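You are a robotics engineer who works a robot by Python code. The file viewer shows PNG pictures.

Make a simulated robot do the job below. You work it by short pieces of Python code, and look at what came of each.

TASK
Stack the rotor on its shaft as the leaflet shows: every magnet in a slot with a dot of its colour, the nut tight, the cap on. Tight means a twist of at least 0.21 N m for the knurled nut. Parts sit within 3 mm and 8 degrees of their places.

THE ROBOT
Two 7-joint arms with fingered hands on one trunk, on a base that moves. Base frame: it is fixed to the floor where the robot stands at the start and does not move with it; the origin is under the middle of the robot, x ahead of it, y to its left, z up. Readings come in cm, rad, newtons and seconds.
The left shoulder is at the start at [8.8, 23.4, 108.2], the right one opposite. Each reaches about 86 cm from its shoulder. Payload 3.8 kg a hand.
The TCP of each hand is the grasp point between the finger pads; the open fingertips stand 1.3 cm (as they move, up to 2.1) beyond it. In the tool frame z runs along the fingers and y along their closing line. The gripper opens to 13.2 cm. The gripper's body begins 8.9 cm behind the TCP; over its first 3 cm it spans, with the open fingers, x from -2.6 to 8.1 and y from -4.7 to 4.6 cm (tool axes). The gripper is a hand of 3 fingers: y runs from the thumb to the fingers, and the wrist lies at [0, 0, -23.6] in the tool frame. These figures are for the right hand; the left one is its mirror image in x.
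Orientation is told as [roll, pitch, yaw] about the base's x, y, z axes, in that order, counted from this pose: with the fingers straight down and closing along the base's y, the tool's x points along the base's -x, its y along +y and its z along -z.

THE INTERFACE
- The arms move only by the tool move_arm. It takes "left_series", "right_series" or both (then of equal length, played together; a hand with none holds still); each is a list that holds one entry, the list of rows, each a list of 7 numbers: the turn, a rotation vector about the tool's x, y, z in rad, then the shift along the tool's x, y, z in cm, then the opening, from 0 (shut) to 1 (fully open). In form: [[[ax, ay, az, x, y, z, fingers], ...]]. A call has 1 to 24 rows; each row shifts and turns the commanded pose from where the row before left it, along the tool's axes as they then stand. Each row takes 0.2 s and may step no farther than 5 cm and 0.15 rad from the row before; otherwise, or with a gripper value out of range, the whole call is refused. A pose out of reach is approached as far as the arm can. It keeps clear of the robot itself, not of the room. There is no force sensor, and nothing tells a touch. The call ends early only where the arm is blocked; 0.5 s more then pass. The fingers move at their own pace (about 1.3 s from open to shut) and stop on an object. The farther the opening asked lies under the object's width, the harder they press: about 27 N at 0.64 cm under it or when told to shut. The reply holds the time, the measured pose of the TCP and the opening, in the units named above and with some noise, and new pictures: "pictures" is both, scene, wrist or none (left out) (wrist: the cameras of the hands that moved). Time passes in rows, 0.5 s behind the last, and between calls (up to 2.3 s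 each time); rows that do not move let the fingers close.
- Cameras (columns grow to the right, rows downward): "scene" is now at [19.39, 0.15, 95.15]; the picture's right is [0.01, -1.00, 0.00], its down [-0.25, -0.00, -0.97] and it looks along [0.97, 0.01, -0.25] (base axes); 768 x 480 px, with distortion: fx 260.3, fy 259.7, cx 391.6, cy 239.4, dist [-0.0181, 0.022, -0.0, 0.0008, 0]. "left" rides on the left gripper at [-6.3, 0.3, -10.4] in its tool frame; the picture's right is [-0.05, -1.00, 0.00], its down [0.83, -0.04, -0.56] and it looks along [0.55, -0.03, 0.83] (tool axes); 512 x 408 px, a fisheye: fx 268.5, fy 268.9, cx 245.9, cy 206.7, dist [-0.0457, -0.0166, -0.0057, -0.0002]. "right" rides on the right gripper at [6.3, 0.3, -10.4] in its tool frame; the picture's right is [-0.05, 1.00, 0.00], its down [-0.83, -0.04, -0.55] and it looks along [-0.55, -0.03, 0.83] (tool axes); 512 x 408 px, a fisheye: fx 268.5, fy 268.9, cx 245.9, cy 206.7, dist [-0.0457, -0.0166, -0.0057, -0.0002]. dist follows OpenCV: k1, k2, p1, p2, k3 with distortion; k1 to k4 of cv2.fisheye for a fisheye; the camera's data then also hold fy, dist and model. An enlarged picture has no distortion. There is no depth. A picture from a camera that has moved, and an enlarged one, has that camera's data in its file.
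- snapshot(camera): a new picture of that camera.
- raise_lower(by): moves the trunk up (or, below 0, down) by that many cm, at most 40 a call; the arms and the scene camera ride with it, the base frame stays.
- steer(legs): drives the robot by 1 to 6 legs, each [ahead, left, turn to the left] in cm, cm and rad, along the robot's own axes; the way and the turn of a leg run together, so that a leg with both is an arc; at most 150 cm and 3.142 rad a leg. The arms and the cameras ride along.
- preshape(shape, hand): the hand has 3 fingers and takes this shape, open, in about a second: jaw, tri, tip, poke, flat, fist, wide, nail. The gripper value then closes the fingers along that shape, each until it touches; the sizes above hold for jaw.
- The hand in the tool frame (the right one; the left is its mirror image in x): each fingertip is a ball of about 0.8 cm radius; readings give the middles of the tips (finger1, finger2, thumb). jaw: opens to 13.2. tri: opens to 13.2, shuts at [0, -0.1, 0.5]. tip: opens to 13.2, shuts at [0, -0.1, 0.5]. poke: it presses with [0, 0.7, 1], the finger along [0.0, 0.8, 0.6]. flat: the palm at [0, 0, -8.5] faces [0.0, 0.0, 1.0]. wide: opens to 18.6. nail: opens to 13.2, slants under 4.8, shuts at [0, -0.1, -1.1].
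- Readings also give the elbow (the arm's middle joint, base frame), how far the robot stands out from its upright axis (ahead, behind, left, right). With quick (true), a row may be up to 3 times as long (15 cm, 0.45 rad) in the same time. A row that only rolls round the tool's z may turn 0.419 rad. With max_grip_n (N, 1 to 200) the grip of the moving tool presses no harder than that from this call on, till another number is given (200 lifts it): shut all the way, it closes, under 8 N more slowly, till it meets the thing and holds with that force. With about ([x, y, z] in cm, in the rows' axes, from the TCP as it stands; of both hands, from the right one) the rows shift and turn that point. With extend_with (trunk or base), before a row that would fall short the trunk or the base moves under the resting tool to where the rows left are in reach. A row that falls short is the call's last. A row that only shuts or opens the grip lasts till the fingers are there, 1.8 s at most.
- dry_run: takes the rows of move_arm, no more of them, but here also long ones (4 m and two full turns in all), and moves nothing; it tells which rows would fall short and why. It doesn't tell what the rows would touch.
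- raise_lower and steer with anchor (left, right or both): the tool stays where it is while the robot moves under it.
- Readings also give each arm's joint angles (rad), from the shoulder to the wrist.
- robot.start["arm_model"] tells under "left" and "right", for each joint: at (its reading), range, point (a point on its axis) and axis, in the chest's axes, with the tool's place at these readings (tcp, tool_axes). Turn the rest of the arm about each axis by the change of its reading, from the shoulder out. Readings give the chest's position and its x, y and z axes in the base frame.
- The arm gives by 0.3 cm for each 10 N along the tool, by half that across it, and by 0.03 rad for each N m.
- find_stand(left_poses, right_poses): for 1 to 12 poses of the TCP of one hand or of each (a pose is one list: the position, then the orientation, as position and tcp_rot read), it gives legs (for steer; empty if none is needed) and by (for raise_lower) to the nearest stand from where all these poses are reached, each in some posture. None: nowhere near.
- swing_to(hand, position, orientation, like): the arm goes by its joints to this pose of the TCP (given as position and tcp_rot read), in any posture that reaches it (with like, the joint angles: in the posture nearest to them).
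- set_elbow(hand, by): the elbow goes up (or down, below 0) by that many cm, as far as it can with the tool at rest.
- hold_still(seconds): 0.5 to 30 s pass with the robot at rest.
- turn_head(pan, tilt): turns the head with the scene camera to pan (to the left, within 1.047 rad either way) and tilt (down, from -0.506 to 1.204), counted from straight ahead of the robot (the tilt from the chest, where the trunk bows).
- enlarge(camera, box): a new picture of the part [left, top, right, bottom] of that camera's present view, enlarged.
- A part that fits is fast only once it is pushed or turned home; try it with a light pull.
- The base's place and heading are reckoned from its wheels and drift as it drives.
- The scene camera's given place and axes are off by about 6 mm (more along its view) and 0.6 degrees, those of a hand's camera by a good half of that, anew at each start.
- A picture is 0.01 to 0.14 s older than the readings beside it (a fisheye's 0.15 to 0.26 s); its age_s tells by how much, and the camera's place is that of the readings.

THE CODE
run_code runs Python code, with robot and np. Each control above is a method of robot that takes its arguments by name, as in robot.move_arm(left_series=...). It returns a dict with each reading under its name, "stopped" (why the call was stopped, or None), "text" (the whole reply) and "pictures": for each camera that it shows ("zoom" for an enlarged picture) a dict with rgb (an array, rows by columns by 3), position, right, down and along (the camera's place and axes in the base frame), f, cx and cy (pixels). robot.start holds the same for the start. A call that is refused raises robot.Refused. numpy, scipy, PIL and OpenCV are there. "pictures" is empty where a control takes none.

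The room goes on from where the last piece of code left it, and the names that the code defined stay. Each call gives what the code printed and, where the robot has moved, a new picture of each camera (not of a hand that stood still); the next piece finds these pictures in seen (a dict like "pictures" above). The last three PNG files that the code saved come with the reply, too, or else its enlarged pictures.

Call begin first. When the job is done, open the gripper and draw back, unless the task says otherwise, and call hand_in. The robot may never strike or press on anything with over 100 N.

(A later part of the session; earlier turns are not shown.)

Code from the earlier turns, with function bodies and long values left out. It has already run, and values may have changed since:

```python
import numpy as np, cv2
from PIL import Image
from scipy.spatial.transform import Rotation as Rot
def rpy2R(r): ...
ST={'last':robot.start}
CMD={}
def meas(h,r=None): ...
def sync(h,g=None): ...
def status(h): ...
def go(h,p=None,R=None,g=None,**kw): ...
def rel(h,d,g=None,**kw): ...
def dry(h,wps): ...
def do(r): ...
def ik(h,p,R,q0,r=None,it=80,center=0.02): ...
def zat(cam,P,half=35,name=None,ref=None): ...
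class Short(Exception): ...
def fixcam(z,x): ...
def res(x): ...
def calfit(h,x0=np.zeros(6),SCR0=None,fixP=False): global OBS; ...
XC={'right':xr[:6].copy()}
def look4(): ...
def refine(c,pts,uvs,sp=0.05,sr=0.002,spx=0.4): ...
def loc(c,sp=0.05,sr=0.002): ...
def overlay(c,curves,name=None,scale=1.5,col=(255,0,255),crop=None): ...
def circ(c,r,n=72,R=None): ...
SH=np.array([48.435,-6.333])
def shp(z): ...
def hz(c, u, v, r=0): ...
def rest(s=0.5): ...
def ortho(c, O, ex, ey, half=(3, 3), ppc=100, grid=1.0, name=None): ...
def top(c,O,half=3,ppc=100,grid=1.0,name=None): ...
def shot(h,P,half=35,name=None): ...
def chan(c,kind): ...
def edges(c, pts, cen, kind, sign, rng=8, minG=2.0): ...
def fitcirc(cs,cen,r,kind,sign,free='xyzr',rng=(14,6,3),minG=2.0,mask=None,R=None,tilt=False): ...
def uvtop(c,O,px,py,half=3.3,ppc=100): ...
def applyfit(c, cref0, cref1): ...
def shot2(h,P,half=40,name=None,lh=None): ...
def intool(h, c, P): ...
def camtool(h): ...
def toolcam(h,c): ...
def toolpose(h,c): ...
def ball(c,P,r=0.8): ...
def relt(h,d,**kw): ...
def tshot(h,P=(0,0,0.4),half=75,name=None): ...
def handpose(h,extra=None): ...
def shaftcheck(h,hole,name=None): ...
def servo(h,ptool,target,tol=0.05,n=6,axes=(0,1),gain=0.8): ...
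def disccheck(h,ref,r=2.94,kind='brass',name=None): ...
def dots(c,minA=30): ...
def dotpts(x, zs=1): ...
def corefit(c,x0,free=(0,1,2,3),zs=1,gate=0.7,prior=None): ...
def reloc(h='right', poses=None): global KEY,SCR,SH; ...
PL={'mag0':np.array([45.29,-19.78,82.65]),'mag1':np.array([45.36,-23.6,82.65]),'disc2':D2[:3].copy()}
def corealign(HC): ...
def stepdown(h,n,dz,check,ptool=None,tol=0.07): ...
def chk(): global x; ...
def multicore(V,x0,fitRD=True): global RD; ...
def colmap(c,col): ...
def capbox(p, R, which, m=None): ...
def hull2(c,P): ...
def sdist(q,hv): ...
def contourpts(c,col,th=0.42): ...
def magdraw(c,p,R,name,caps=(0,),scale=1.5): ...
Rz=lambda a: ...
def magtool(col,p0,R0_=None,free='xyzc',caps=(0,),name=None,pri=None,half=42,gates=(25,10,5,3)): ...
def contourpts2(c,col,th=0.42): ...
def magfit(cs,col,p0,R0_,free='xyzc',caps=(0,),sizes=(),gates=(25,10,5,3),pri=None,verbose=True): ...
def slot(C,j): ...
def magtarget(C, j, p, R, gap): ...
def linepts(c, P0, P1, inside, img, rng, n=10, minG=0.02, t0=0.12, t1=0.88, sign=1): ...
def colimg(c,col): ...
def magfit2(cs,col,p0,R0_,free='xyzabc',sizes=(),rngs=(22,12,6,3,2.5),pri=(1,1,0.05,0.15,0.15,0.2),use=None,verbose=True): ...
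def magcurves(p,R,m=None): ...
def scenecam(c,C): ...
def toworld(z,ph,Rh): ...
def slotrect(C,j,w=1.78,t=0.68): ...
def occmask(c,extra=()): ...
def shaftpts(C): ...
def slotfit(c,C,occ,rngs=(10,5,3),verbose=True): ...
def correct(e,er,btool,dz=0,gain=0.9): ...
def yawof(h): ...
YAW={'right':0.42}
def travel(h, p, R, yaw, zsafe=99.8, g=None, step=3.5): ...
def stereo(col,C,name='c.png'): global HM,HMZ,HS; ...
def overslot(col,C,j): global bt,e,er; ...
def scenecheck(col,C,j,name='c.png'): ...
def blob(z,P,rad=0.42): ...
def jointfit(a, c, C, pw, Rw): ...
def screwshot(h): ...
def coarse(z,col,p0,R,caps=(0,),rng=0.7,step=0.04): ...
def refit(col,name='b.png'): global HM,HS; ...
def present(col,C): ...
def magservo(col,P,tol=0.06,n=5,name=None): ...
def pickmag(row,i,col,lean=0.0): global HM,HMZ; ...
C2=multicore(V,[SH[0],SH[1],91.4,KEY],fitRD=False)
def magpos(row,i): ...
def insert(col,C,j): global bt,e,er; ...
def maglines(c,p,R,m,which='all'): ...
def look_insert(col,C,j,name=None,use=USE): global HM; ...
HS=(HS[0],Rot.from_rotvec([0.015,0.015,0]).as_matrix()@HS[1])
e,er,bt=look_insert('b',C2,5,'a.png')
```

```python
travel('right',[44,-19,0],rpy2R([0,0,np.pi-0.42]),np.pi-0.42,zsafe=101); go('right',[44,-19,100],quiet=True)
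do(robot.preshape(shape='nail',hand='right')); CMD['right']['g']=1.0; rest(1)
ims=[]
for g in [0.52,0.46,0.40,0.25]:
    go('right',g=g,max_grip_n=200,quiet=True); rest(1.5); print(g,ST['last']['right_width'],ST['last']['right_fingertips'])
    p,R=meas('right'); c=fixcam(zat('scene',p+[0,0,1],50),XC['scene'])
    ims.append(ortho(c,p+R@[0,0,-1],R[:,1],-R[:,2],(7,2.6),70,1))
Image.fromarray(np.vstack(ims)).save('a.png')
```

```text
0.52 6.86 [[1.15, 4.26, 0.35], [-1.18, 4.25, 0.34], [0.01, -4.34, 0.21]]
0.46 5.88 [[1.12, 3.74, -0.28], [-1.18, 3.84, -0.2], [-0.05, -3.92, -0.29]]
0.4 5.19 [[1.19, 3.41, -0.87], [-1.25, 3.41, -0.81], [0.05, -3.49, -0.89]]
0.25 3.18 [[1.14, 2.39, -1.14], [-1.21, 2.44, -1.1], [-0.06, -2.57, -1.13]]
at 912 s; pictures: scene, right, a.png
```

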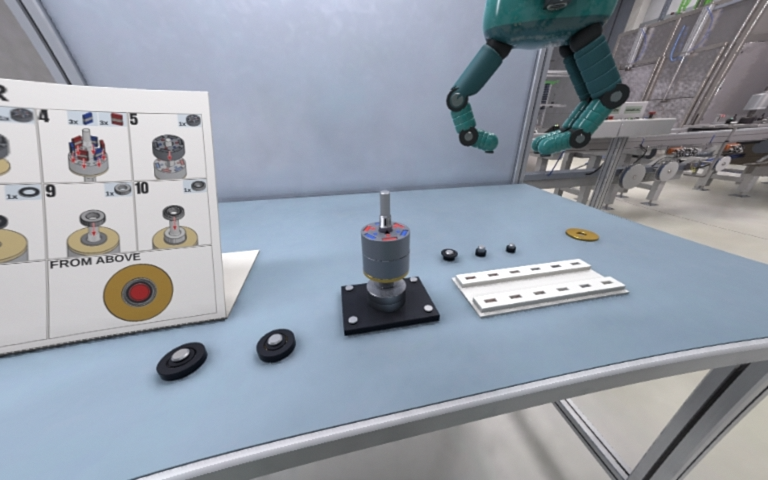

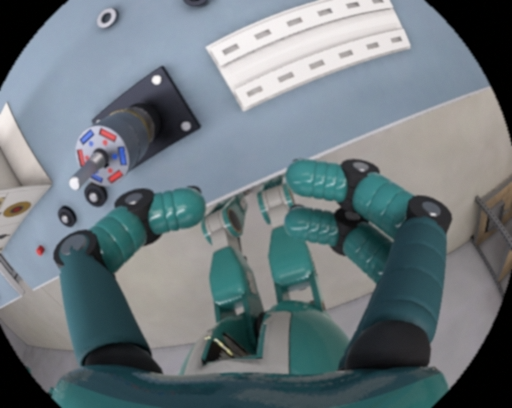

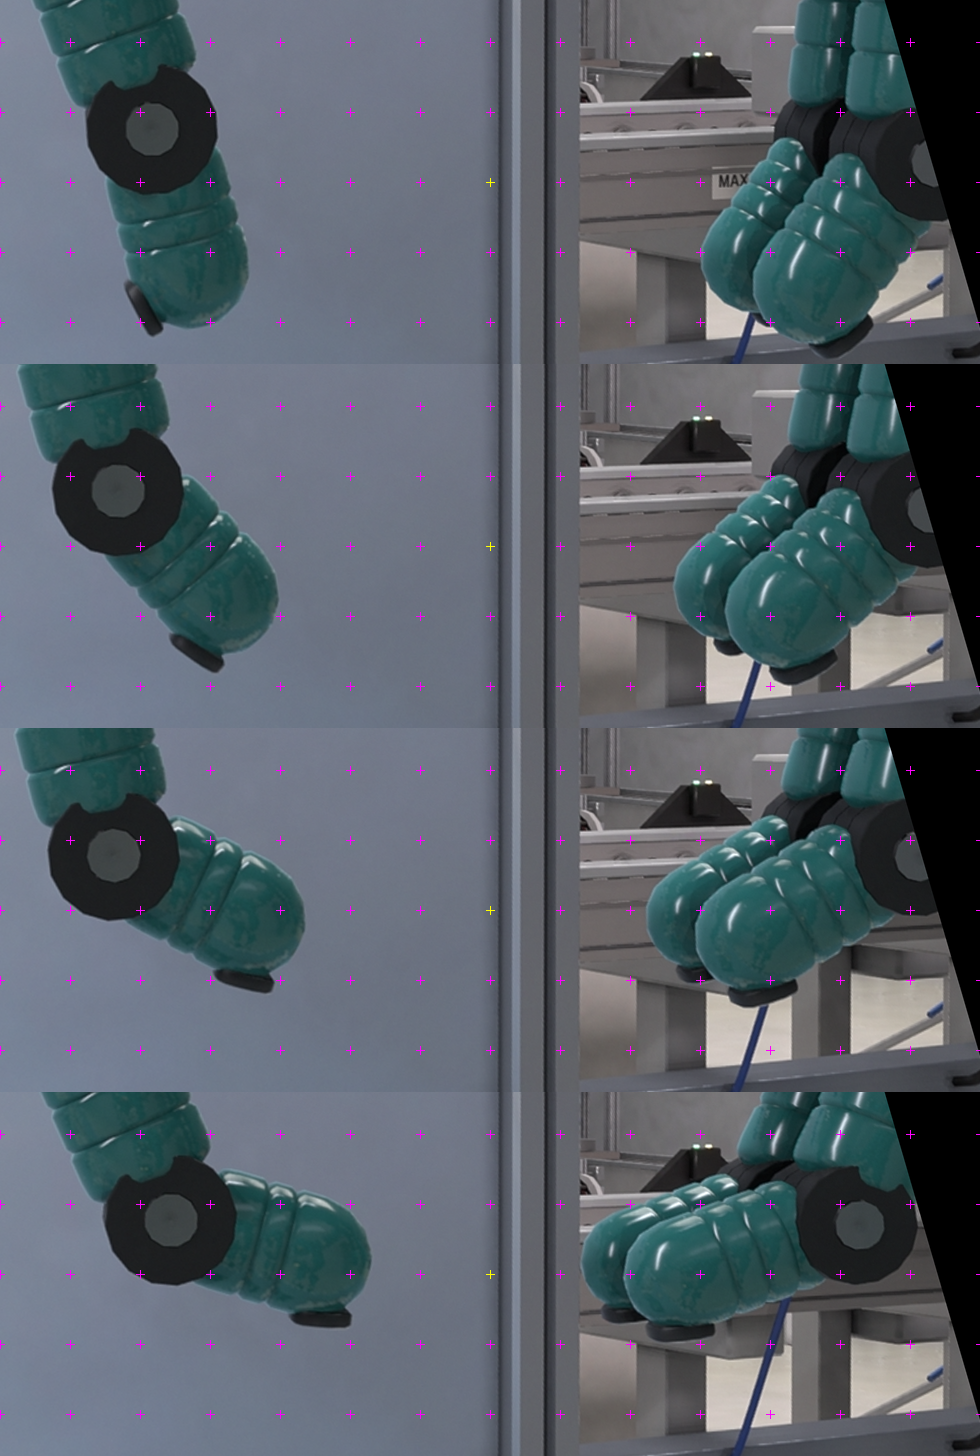

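```python
go('right',g=0.5,quiet=True)
travel('right',[48,-38,0],rpy2R([0,0,0.3]),0.3,zsafe=102)
r=do(robot.raise_lower(by=-10)); rest(); sync('left'); sync('right'); print(r['chest position'],meas('right')[0],meas('left')[0])
P=PL['disc2']; print(P)
Rg=rpy2R([0,0,0.0])
dry('right',[([P[0],P[1],88],Rg,None),([P[0],P[1],80],Rg,None)])
print(ik('right',np.array([P[0],P[1],80]),Rg,ST['last']['right_joint angles']))
```

```text
[4.41, -0.13, 105.58] [ 47.92 -37.97  92.04] [27.82 35.93 97.91]
[ 62.118 -52.125  80.189]
every row is in reach
right fingertips at the last pose, as now bent (base frame): [[61.0, -48.0, 79.8], [63.4, -48.0, 79.8], [62.2, -56.3, 79.9]]
(array([ 1.799,  1.233, -1.425,  0.701, -1.357,  1.452,  1.436]), np.float64(5.0286096523243085e-14), np.float64(0.5551196695980471))
at 920 s; pictures: scene, right, left
```

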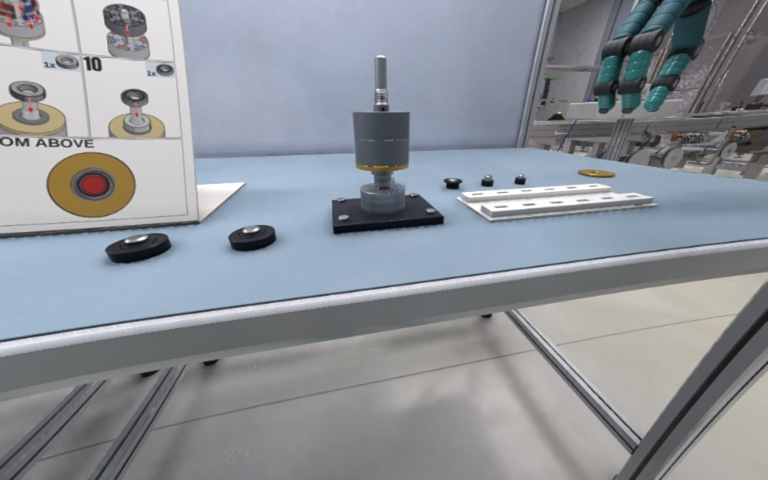

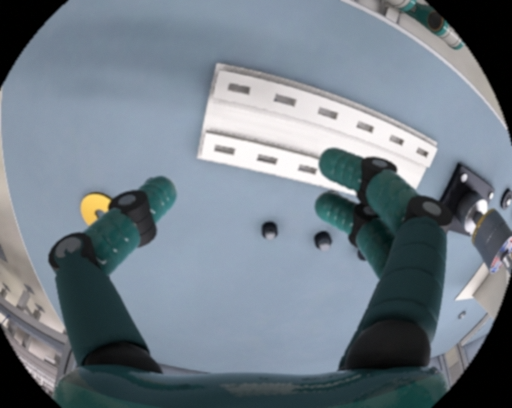

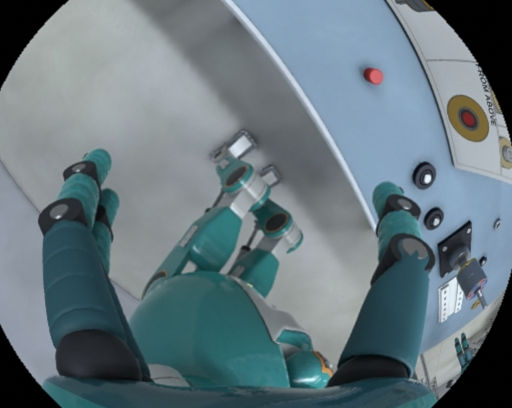

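```python
zat('scene',shp(89.5),45,'c.png')
Rg=rpy2R([0,0,-0.8]); YAW['right']=-0.8
go('right',[P[0],P[1],88],Rg); rest()
do(robot.turn_head(pan=-0.85,tilt=0.3)); rest()
z=tshot('right',[0,0,7.7],60); x=fitcirc([z],[0,0,7.7],2.93,'R',1,free='xyz',rng=(40,20,8,3))
p,R=meas('right'); print('disc world',p+R@x[:3])
relt('right',[x[0],x[1],x[2]-3],quiet=True); rest()
z=tshot('right',[0,0,3],70); x=fitcirc([z],[0,0,3],2.93,'R',1,free='xyz',rng=(25,8,3),tilt=True)
p,R=meas('right'); print('disc world',p+R@x[:3],p)
overlay(z,[circ(x[:3],2.93)],'a.png',1.2)
zat('scene',p-[0,0,2],35,'b.png');
```

```text
right t 922.7 pos [ 62.14 -52.25  88.05] rpy [ 0.001  0.001 -0.8  ] w 6.62 err [ 0.022 -0.125  0.05 ] rerr [ 0.001 -0.    -0.   ] stopped None
circle [ 0.478 -0.228  7.626  2.93 ] n [119] med 0.16
disc world [ 61.689 -52.042  80.414]
circle [ 0.064 -0.153  3.092  2.93  -0.001  0.006] n [113] med 0.13
disc world [ 61.652 -51.969  80.427] [ 61.8  -51.91  83.52]
at 926 s; pictures: scene, right, c.png, a.png, b.png
```

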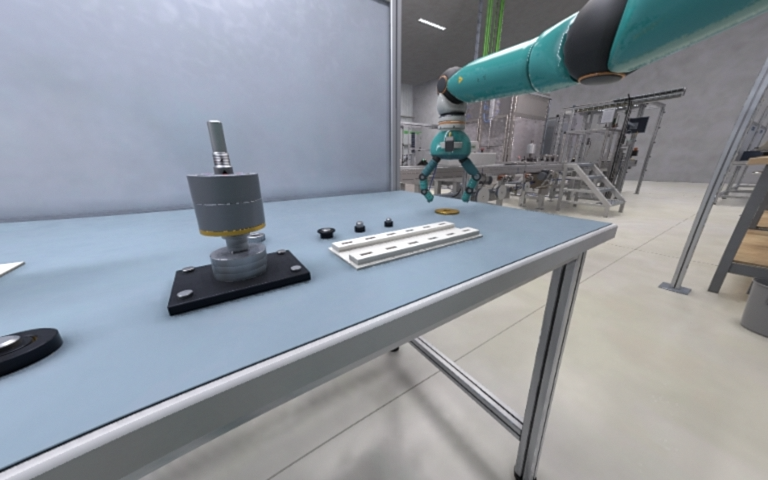

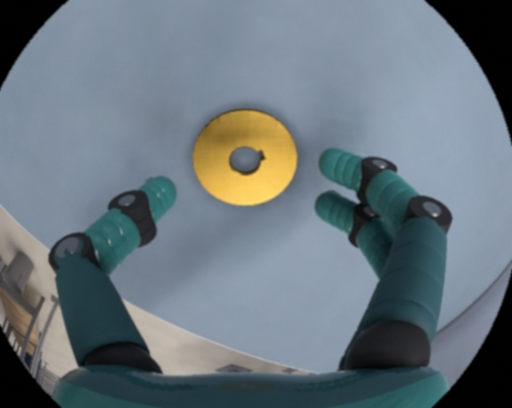

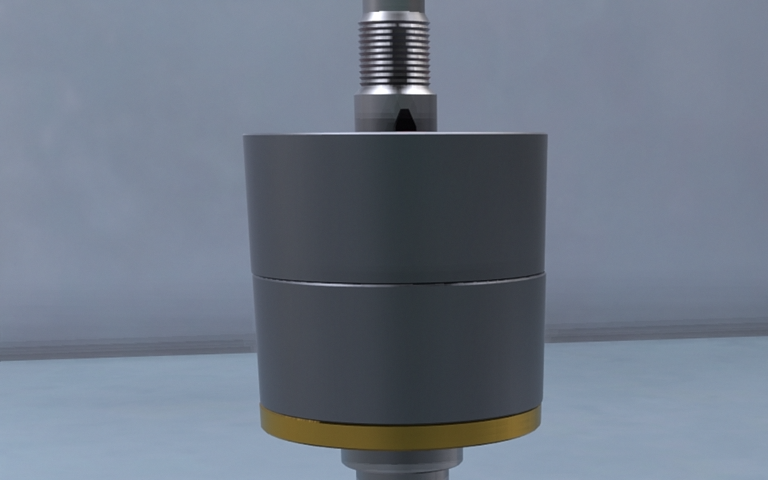

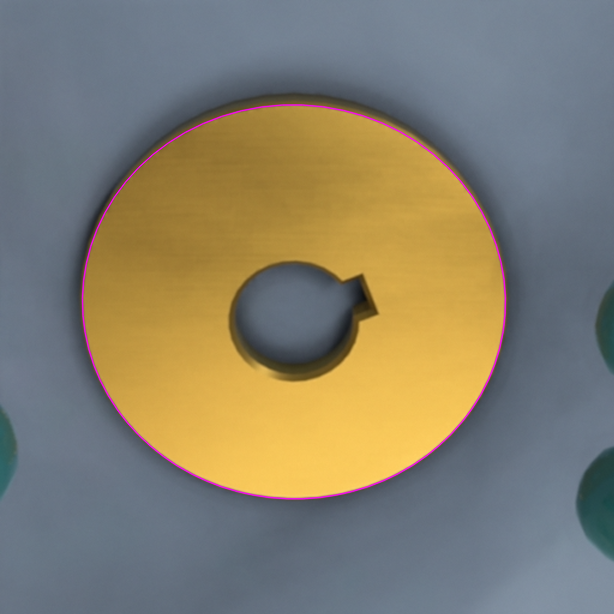

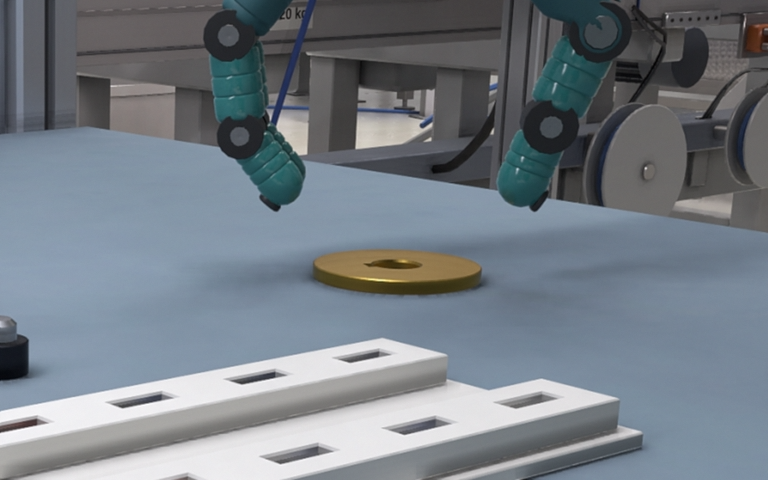

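```python
go('right',g=0.445,quiet=True); rest(1.5); print(ST['last']['right_width'],ST['last']['right_fingertips'])
def discservo(zt,y0=0.05,n=4,tol=0.07,name='a.png',r=2.93):
    global x
    for i in range(n):
        z=tshot('right',[0,0,x[2]],80); x=fitcirc([z],x[:3],r,'R',1,free='xyz',rng=(25,8,3))
        e=x[:3]-[0,y0,zt]
        if np.abs(e).max()<tol or i==n-1: break
        relt('right',e*(0.85 if np.abs(e).max()<0.5 else 1),quiet=True,step=1); rest(); x[:3]-=e
    overlay(z,[circ(x[:3],r)],name,1.2)
discservo(1.0); discservo(0.3)
p,R=meas('right'); print(p); zat('scene',p,25,'b.png');
```

```text
5.8 [[1.19, 3.69, -0.33], [-1.17, 3.77, -0.36], [-0.05, -3.83, -0.48]]
circle [ 0.075 -0.132  3.111  2.93 ] n [120] med 0.15
circle [-0.237  0.155  0.826  2.93 ] n [112] med 0.21
circle [0.016 0.024 0.941 2.93 ] n [112] med 0.24
circle [0.015 0.023 0.945 2.93 ] n [111] med 0.24
circle [0.015 0.037 0.272 2.93 ] n [110] med 0.24
[ 61.72 -51.97  80.7 ]
at 932 s; pictures: scene, right, a.png, b.png
```

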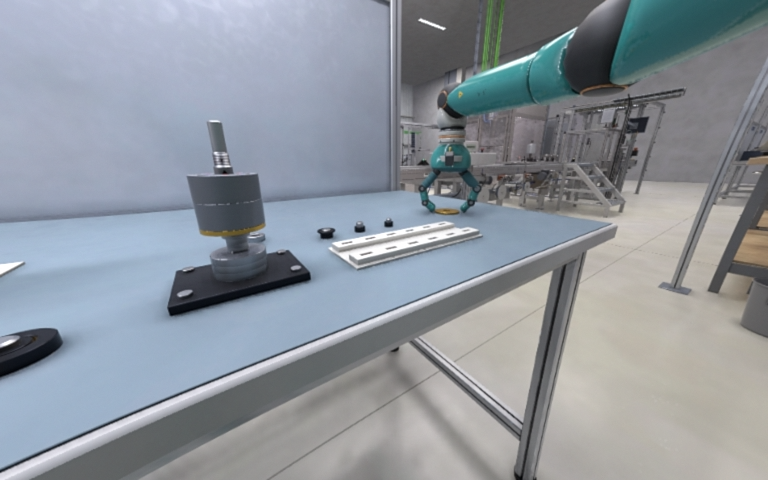

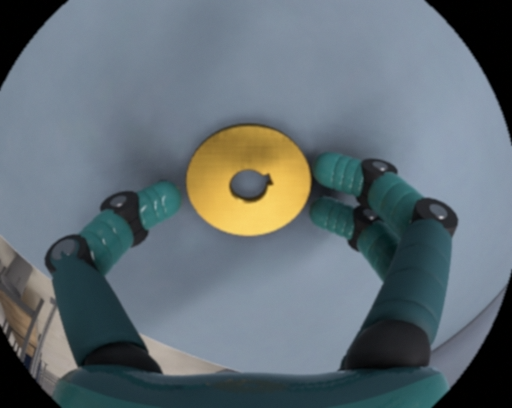

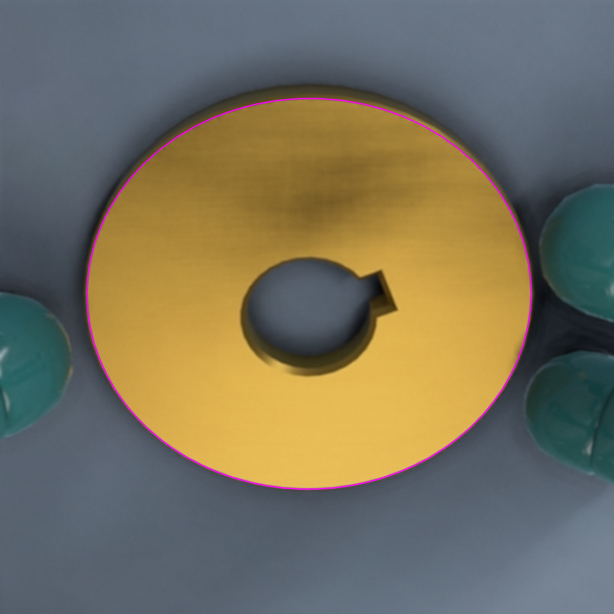

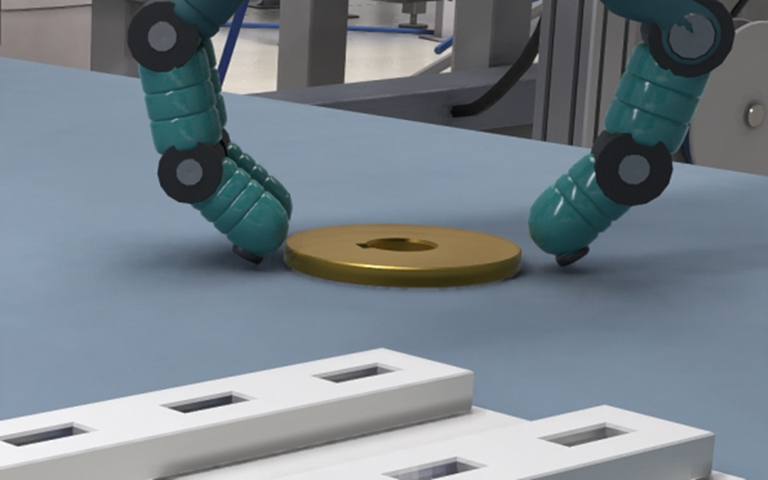

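```python
go('right',g=0.415,max_grip_n=12,quiet=True); rest(1.0); print(ST['last']['right_width'],ST['last']['right_fingertips'])
rel('right',[0,0,-0.42]); rest(); print(ST['last']['right_width'],ST['last']['right_fingertips'])
z=tshot('right',[0,0,0],85,'a.png'); x=fitcirc([z],[0,0.04,-0.1],2.93,'R',1,free='xyz',rng=(25,8,3),tilt=True)
p,R=meas('right'); zat('scene',p,22,'b.png');
```

```text
5.44 [[1.18, 3.49, -0.6], [-1.26, 3.54, -0.59], [-0.02, -3.75, -0.81]]
right t 934.5 pos [ 61.66 -52.09  80.42] rpy [ 0.002 -0.001 -0.798] w 5.44 err [0.048 0.015 0.073] rerr [ 0.001 -0.002  0.002] stopped None
5.44 [[1.18, 3.49, -0.6], [-1.26, 3.54, -0.59], [-0.02, -3.75, -0.81]]
circle [ 0.021  0.028 -0.139  2.93  -0.     0.008] n [106] med 0.14
at 935 s; pictures: scene, right, a.png, b.png
```

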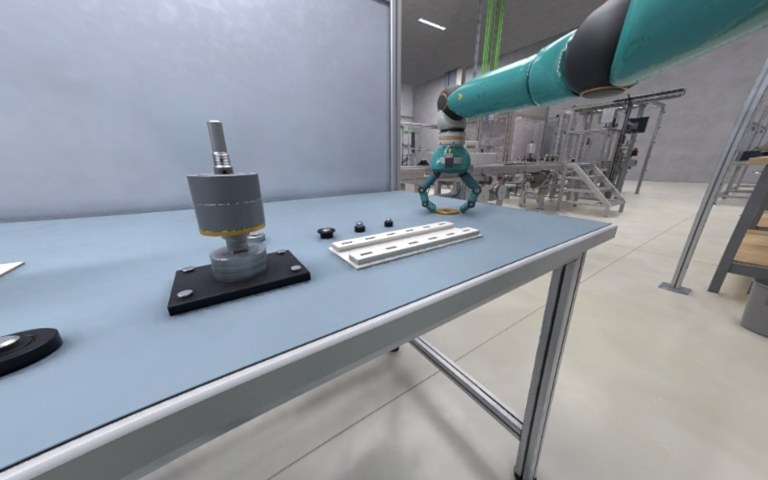

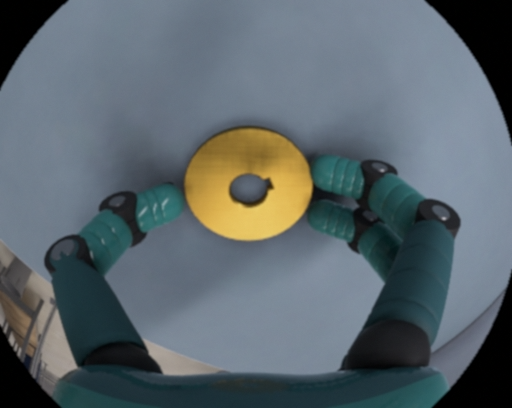

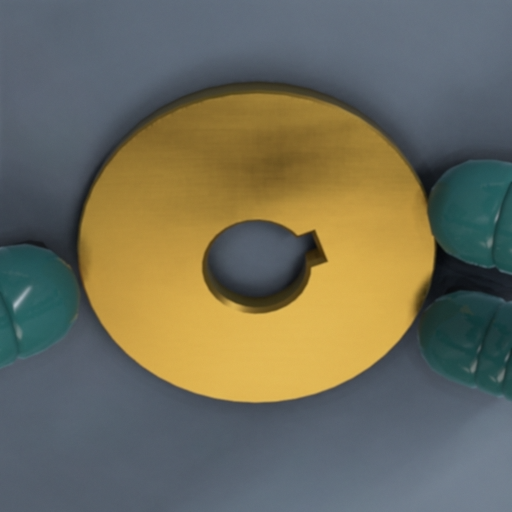

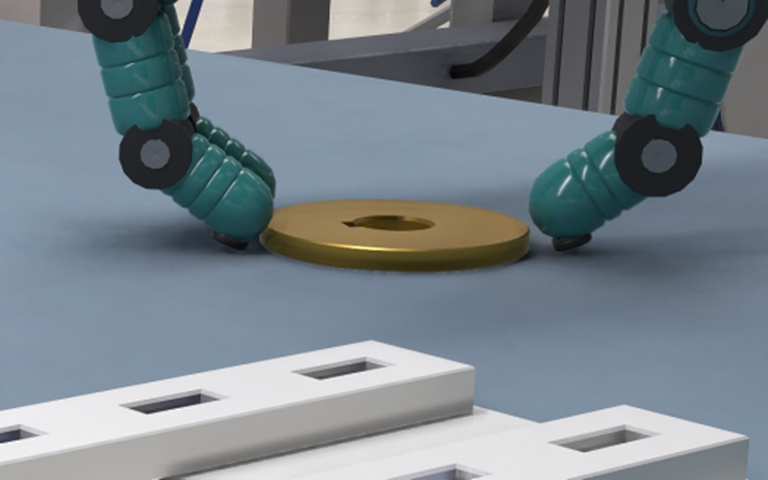

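```python
rel('right',[0,0,-0.28],g=0.385); rest(1.2); print(ST['last']['right_width'],ST['last']['right_fingertips'])
z=tshot('right',[0,0,-0.3],85,'a.png'); x=fitcirc([z],[0,0.04,-0.4],2.93,'R',1,free='xyz',rng=(25,8,3),tilt=True)
p,R=meas('right'); zat('scene',p,22,'b.png');
```

```text
right t 935.7 pos [ 61.66 -51.92  80.18] rpy [ 0.002 -0.001 -0.798] w 5.29 err [0.048 0.185 0.113] rerr [ 0.001 -0.002  0.002] stopped None
5.11 [[1.2, 3.32, -0.8], [-1.2, 3.22, -0.96], [-0.03, -3.26, -1.02]]
circle [ 0.006  0.022 -0.388  2.93  -0.002  0.007] n [90] med 0.13
at 937 s; pictures: scene, right, a.png, b.png
```

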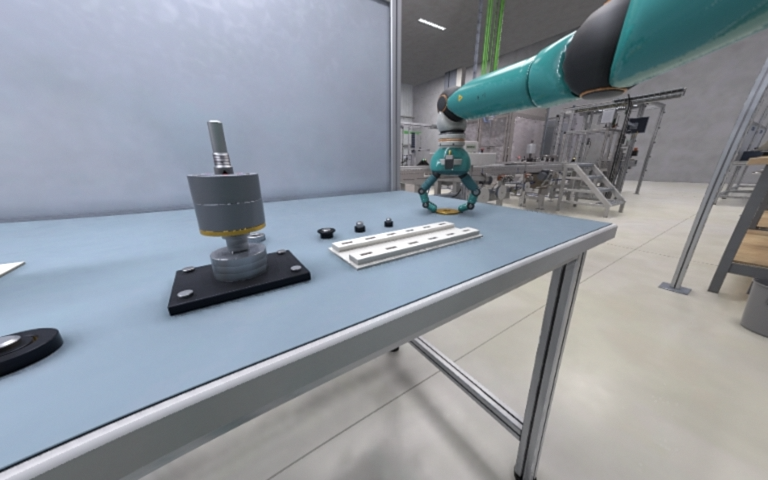

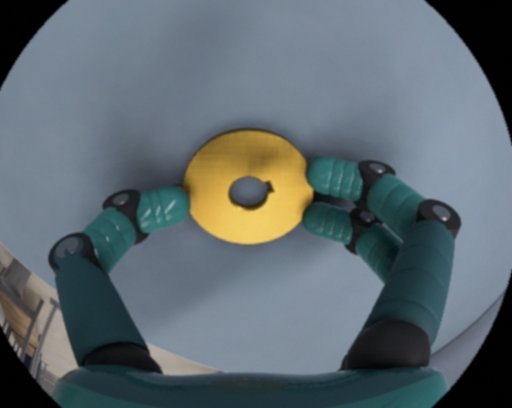

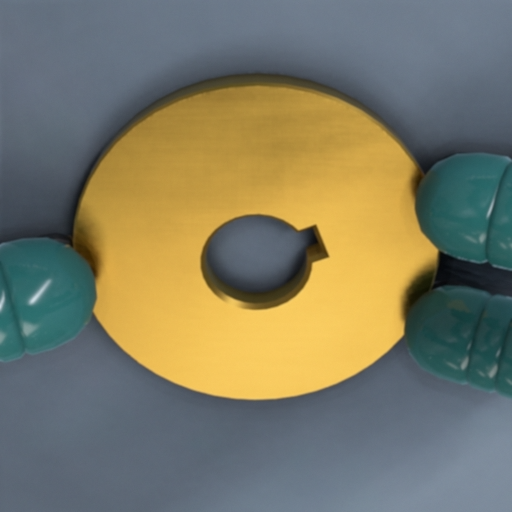

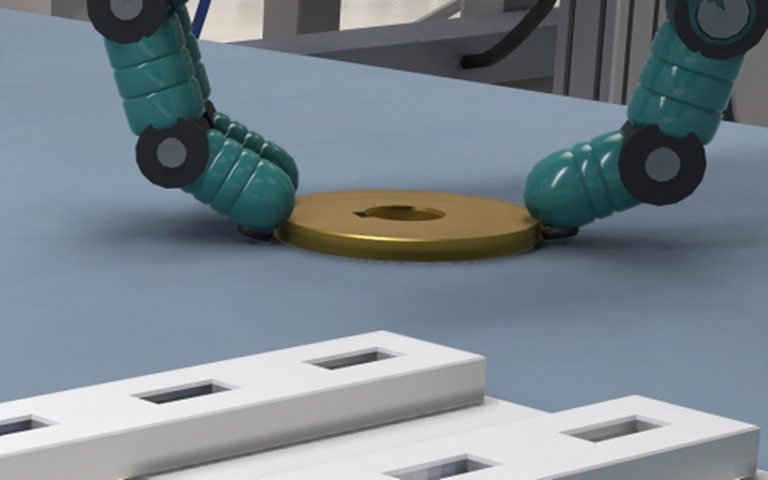

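```python
rel('right',[0,0,-0.08],g=0.32); rest(1.2); print(ST['last']['right_width'],ST['last']['right_fingertips'])
z=tshot('right',[0,0,-0.3],85); x=fitcirc([z],x[:3],2.93,'R',1,free='xyz',rng=(25,8,3),tilt=True)
rel('right',[0,0,0.5],step=0.25); rest(1); print(ST['last']['right_width'],ST['last']['right_fingertips'])
z=tshot('right',[0,0,-0.3],85,'a.png'); x=fitcirc([z],x[:3],2.93,'R',1,free='xyz',rng=(25,8,3),tilt=True)
p,R=meas('right'); zat('scene',p,22,'b.png');
```

```text
right t 937.4 pos [ 61.68 -51.95  80.04] rpy [ 0.001 -0.001 -0.798] w 5.05 err [0.068 0.155 0.053] rerr [-0.    -0.001  0.002] stopped None
5.03 [[1.18, 3.32, -0.94], [-1.2, 3.22, -0.96], [-0.03, -3.26, -1.02]]
circle [ 0.019  0.026 -0.44   2.93  -0.002  0.007] n [88] med 0.14
right t 939.5 pos [ 61.78 -52.    80.35] rpy [ 0.001 -0.001 -0.798] w 5.07 err [ 0.168  0.105 -0.137] rerr [-0.    -0.001  0.002] stopped None
5.1 [[1.18, 3.32, -0.94], [-1.2, 3.22, -0.96], [-0.03, -3.26, -1.02]]
circle [ 0.027  0.021 -0.283  2.93  -0.004  0.003] n [91] med 0.17
at 941 s; pictures: scene, right, a.png, b.png
```

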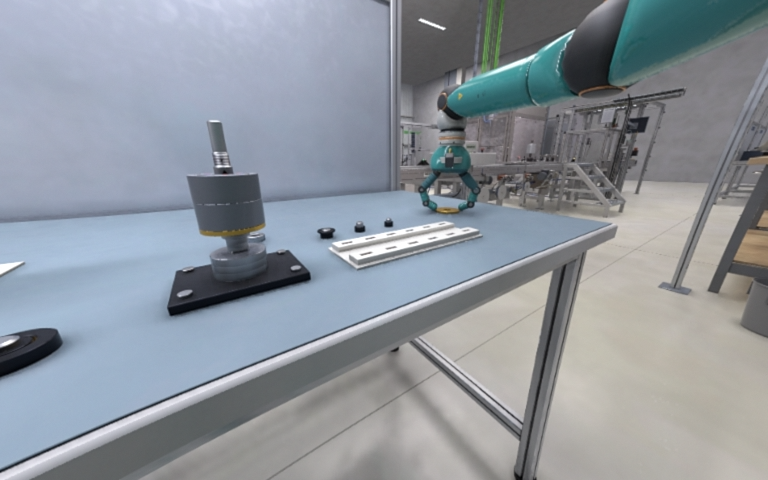

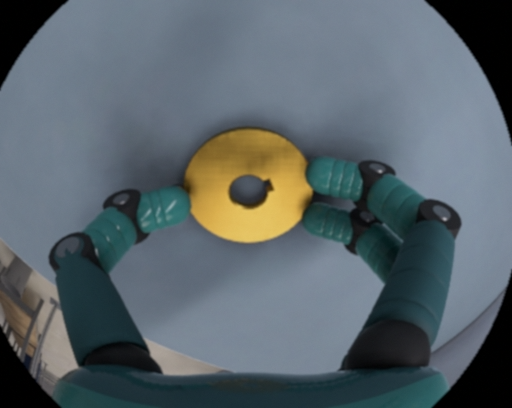

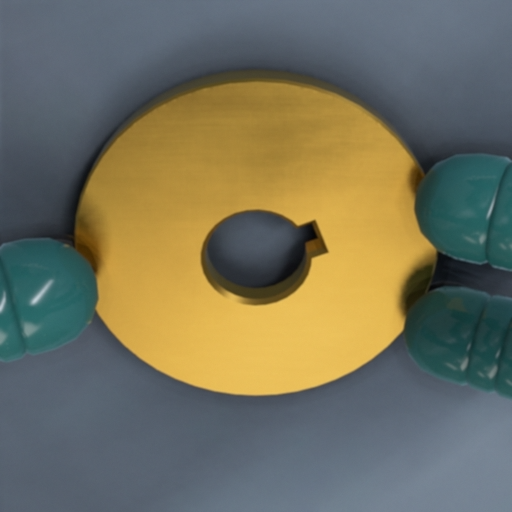

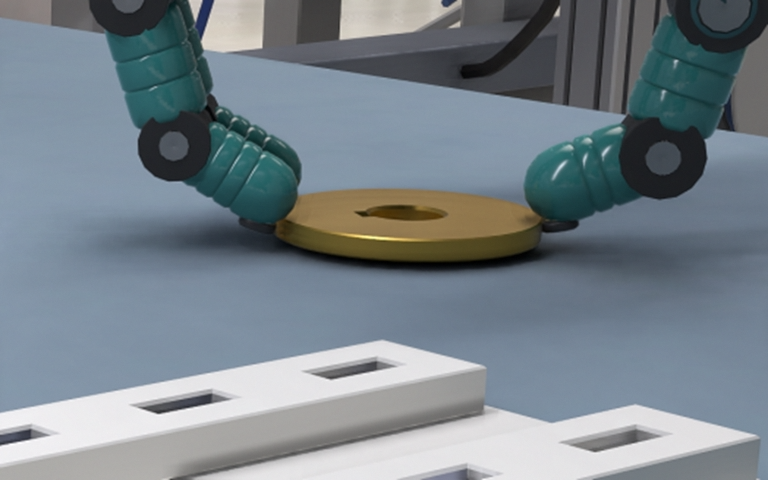

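```python
import inspect
print(x)
rel('right',[0,0,0.8],step=0.5); rest(1.0)
z=tshot('right',[0,0,x[2]],80); x=fitcirc([z],x[:3],2.93,'R',1,free='xyz',rng=(15,8,3),tilt=True)
overlay(z,[circ(x[:3],2.93)],'a.png',1.2)
zat('scene',CMD['right']['p'],35,'b.png')
```

```text
[ 0.027  0.021 -0.283  2.93  -0.004  0.003]
right t 941.4 pos [ 61.69 -52.24  81.24] rpy [ 0.002 -0.001 -0.798] w 5.1 err [ 0.078 -0.135 -0.047] rerr [ 0.001 -0.002  0.002] stopped None
circle [ 0.024  0.025 -0.278  2.93  -0.003  0.001] n [95] med 0.16
at 942 s; pictures: scene, right, a.png, b.png
```

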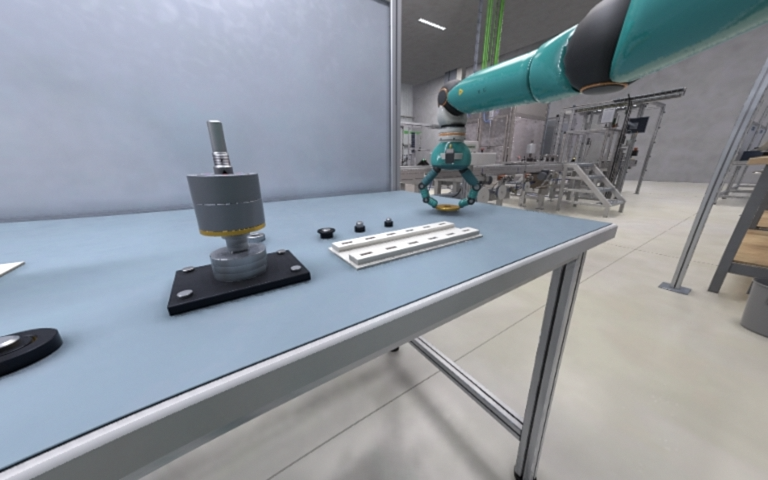

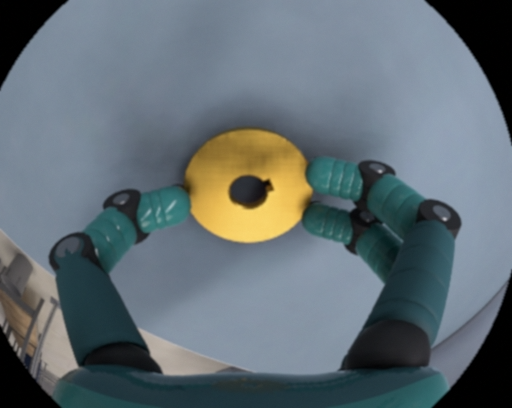

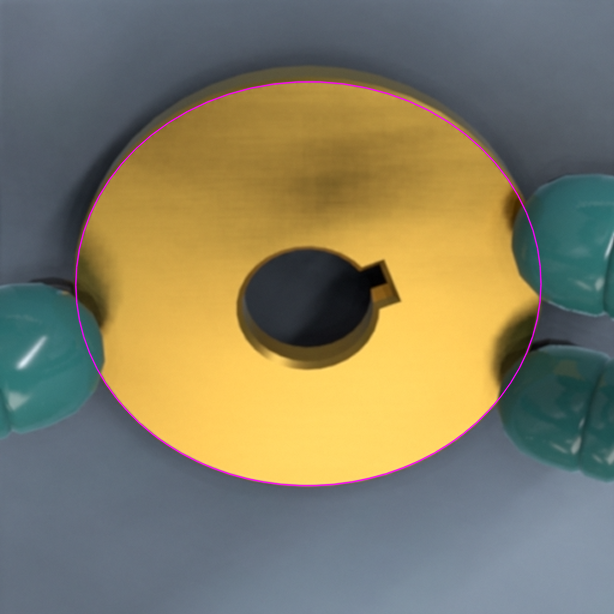

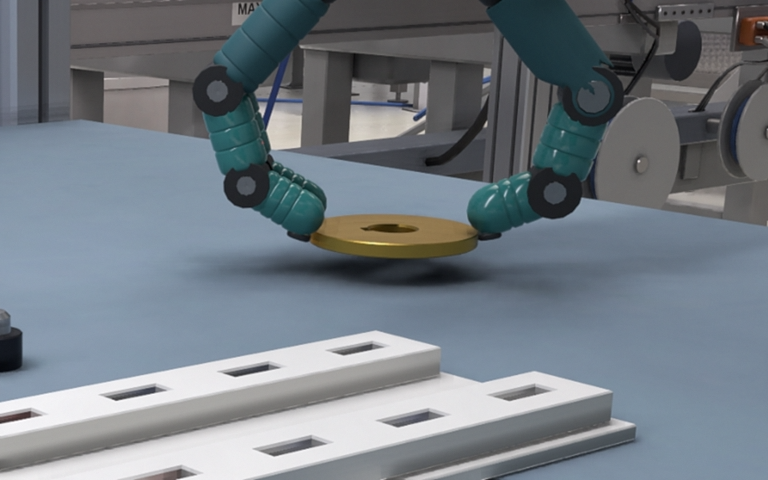

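```python
rel('right',[-4,2,0],step=2,quiet=True); rel('right',[0,0,-0.5],quiet=True); rel('right',[0,0,0.8],quiet=True); rest(4.0)
z=tshot('right',[0,0,x[2]],80); x=fitcirc([z],x[:3],2.93,'R',1,free='xyz',rng=(15,8,3),tilt=True)
ortho(z,x[:3],[0,-1,0],[-1,0,0],half=(1.6,1.6),ppc=250,grid=0.5,name='a.png')
zat('scene',CMD['right']['p'],25,'b.png')
status('right')
```

```text
circle [ 0.019  0.025 -0.269  2.93  -0.003  0.001] n [88] med 0.17
right t 948.7 pos [ 57.68 -50.    81.51] rpy [ 0.002 -0.001 -0.798] w 5.1 err [ 0.068  0.105 -0.077] rerr [ 0.001 -0.002  0.002] stopped None
at 949 s; pictures: scene, right, a.png, b.png
```

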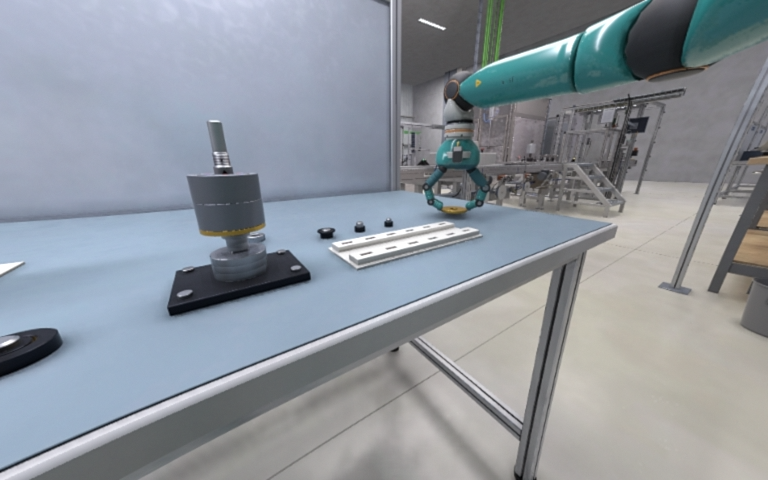

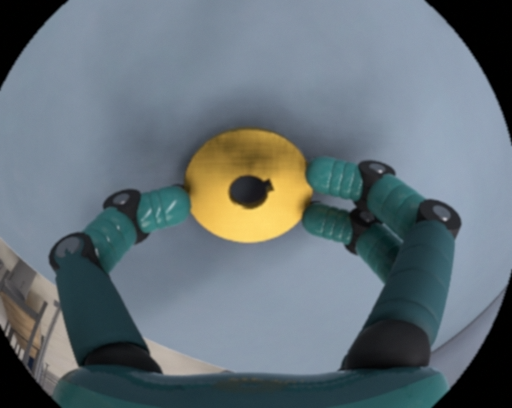

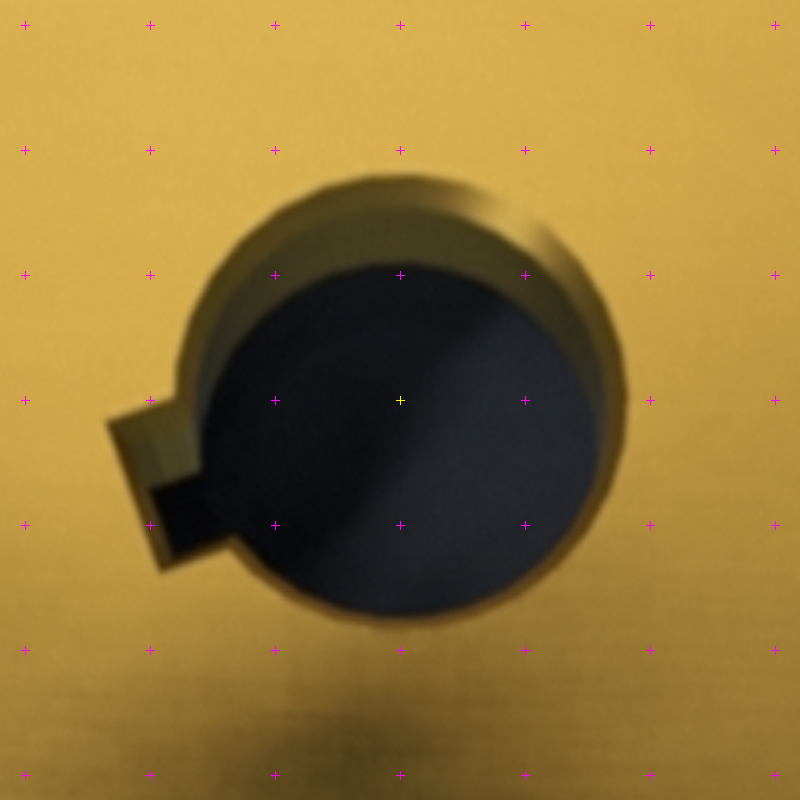

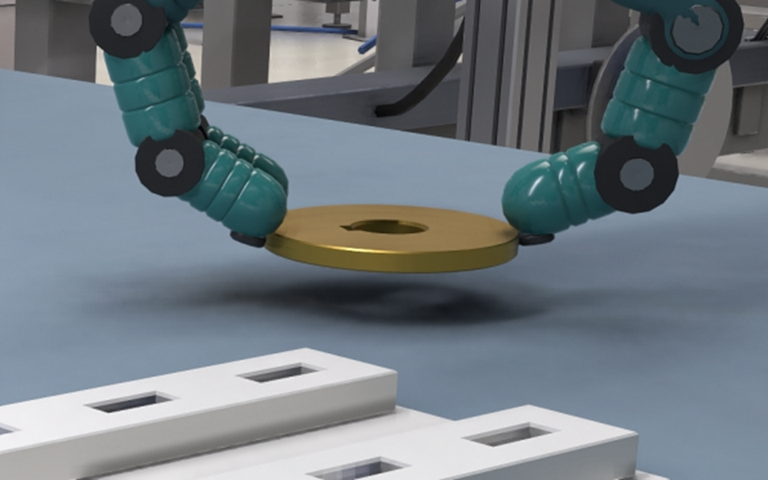

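```python
rel('right',[0,0,2],step=1,quiet=True)
go('right',[53,-42,84],None,step=2)
r=do(robot.raise_lower(by=10)); sync('left'); sync('right'); status('right'); status('left')
print(r['chest_position'] if 'chest_position' in r else [k for k in r.keys()])
z=tshot('right',[0,0,x[2]],80); x=fitcirc([z],x[:3],2.93,'R',1,free='xyz',rng=(15,8,3),tilt=True)
do(robot.turn_head(pan=-0.2,tilt=0.45));
```

```text
right t 950.8 pos [ 53.16 -41.88  83.81] rpy [-0.001 -0.006 -0.797] w 5.1 err [ 0.16  0.12 -0.19] rerr [-0.005 -0.003  0.003] stopped None
right t 952.6 pos [ 53.12 -41.93  93.68] rpy [-0.004  0.    -0.8  ] w 5.1 err [0. 0. 0.] rerr [0. 0. 0.] stopped None
left t 952.6 pos [ 28.08  35.87 107.78] rpy [0.005 0.012 0.895] w 13.18 err [0. 0. 0.] rerr [0. 0. 0.] stopped None
['stopped', 'text', 't', 'left_position', 'left_tcp_rot', 'left_width', 'left_shape', 'left_fingertips', 'left_joint angles', 'left_elbow', 'right_position', 'right_tcp_rot', 'right_width', 'right_shape', 'right_fingertips', 'right_joint angles', 'right_elbow', 'trunk travel left (down, up)', 'robot x, y, heading', 'stands out', 'chest position', 'chest axes', 'head pan, tilt', 'pictures']
circle [ 0.148 -0.031 -0.304  2.93  -0.034 -0.044] n [65] med 0.26
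at 954 s; pictures: scene, right, left, 1977_zoom.png
```

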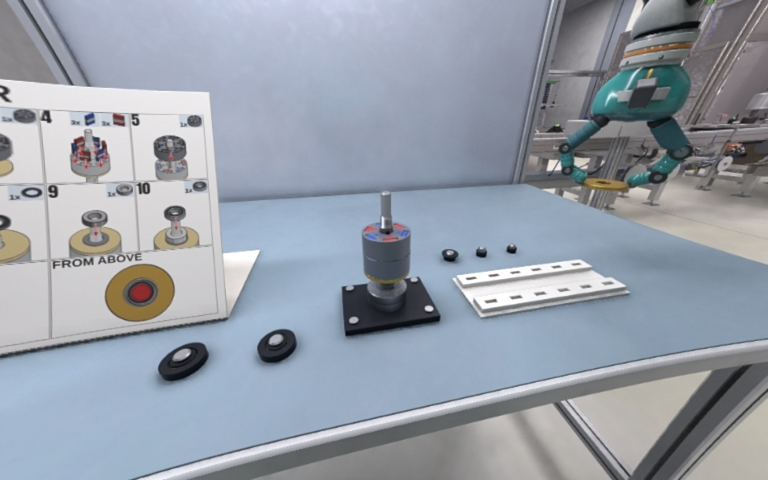

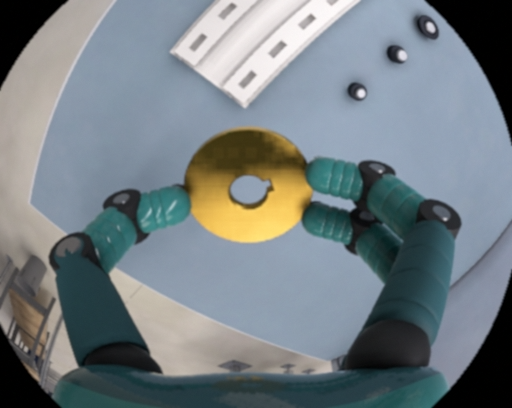

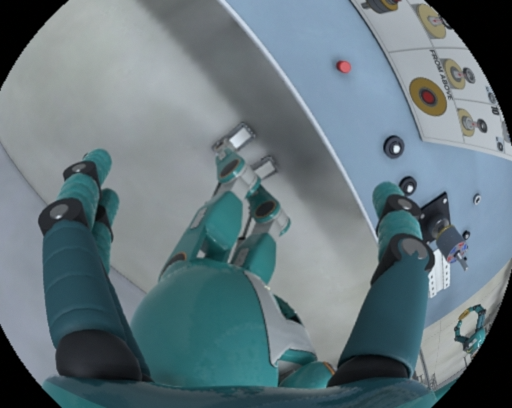

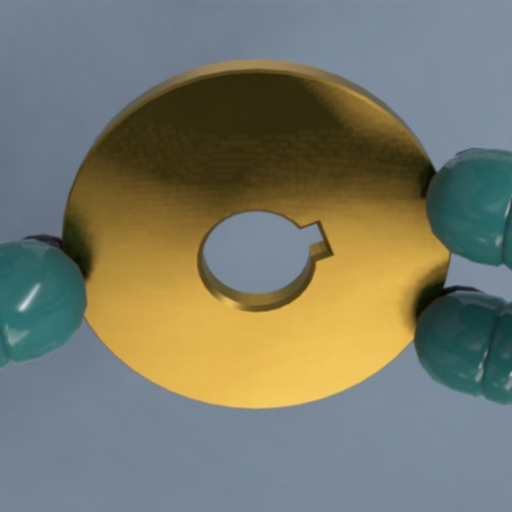

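```python
x=np.array([0.019,0.025,-0.269,2.93,-0.003,0.001]); XD=x.copy()
R=rpy2R([0,0,1.2305])
p=np.r_[SH,0]-R@np.r_[x[:2],0]
travel('right',p,R,1.2305,zsafe=99.0,step=2.5); rest(); status('right')
z=tshot('right',[0,0,x[2]],80); x2=fitcirc([z],x[:3],2.93,'brass',1,free='xyz',rng=(8,4,3),tilt=True)
overlay(z,[circ(XD[:3],2.93)],'a.png',1.2)
handpose('right')
```

```text
right t 958.7 pos [48.5  -6.85 99.33] rpy [ 0.    -0.007  1.232] w 5.1 err [-0.051  0.046  0.33 ] rerr [ 0.007 -0.002  0.001] stopped None
circle [ 0.043  0.022 -0.28   2.93  -0.007 -0.014] n [96] med 0.2
handpose [48.616 -6.909 99.294] [-0.    -0.004  1.233] rms 0.09594564860496084 reading [48.5  -6.85 99.33]
at 959 s; pictures: scene, right, a.png
```

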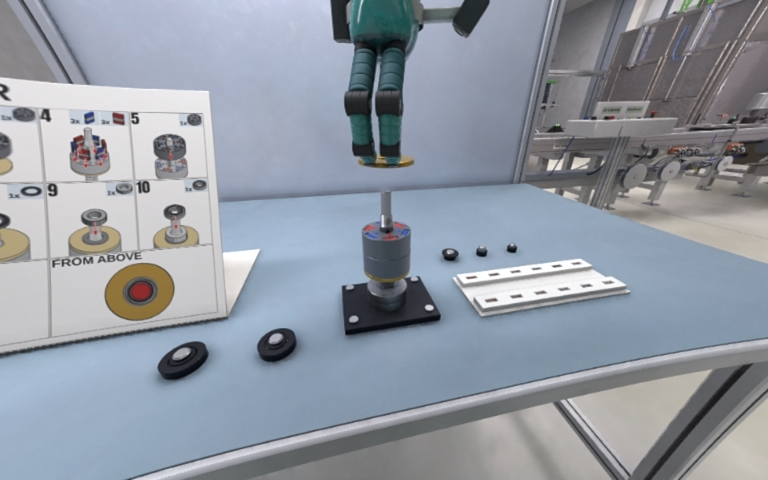

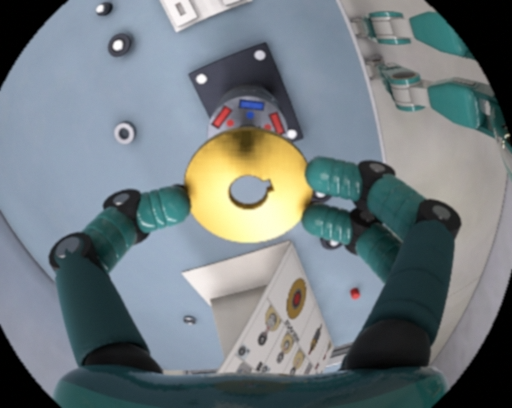

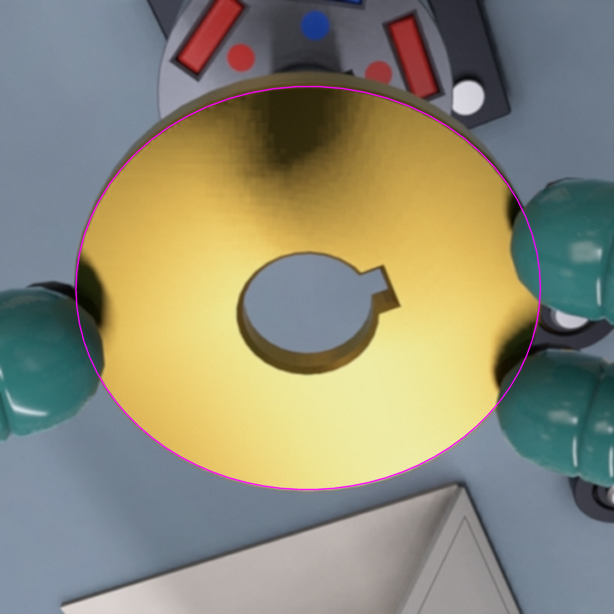

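```python
rel('right',[0,0,-2.6],step=1.5,quiet=True); rest()
p,Rh=servo('right',XD,shp(0),tol=0.06,n=4)
zat('scene',np.r_[SH,95],22,'b.png')
z=tshot('right',[0,0,x[2]],80); overlay(z,[circ(XD[:3],2.93)],'a.png',1.2)
```

```text
handpose [48.515 -6.899 96.724] [ 0.    -0.006  1.233] rms 0.03275062748170769 reading [48.47 -6.96 96.75]
   err [ 0.036  0.004 -0.   ]
at 960 s; pictures: scene, right, b.png, a.png
```

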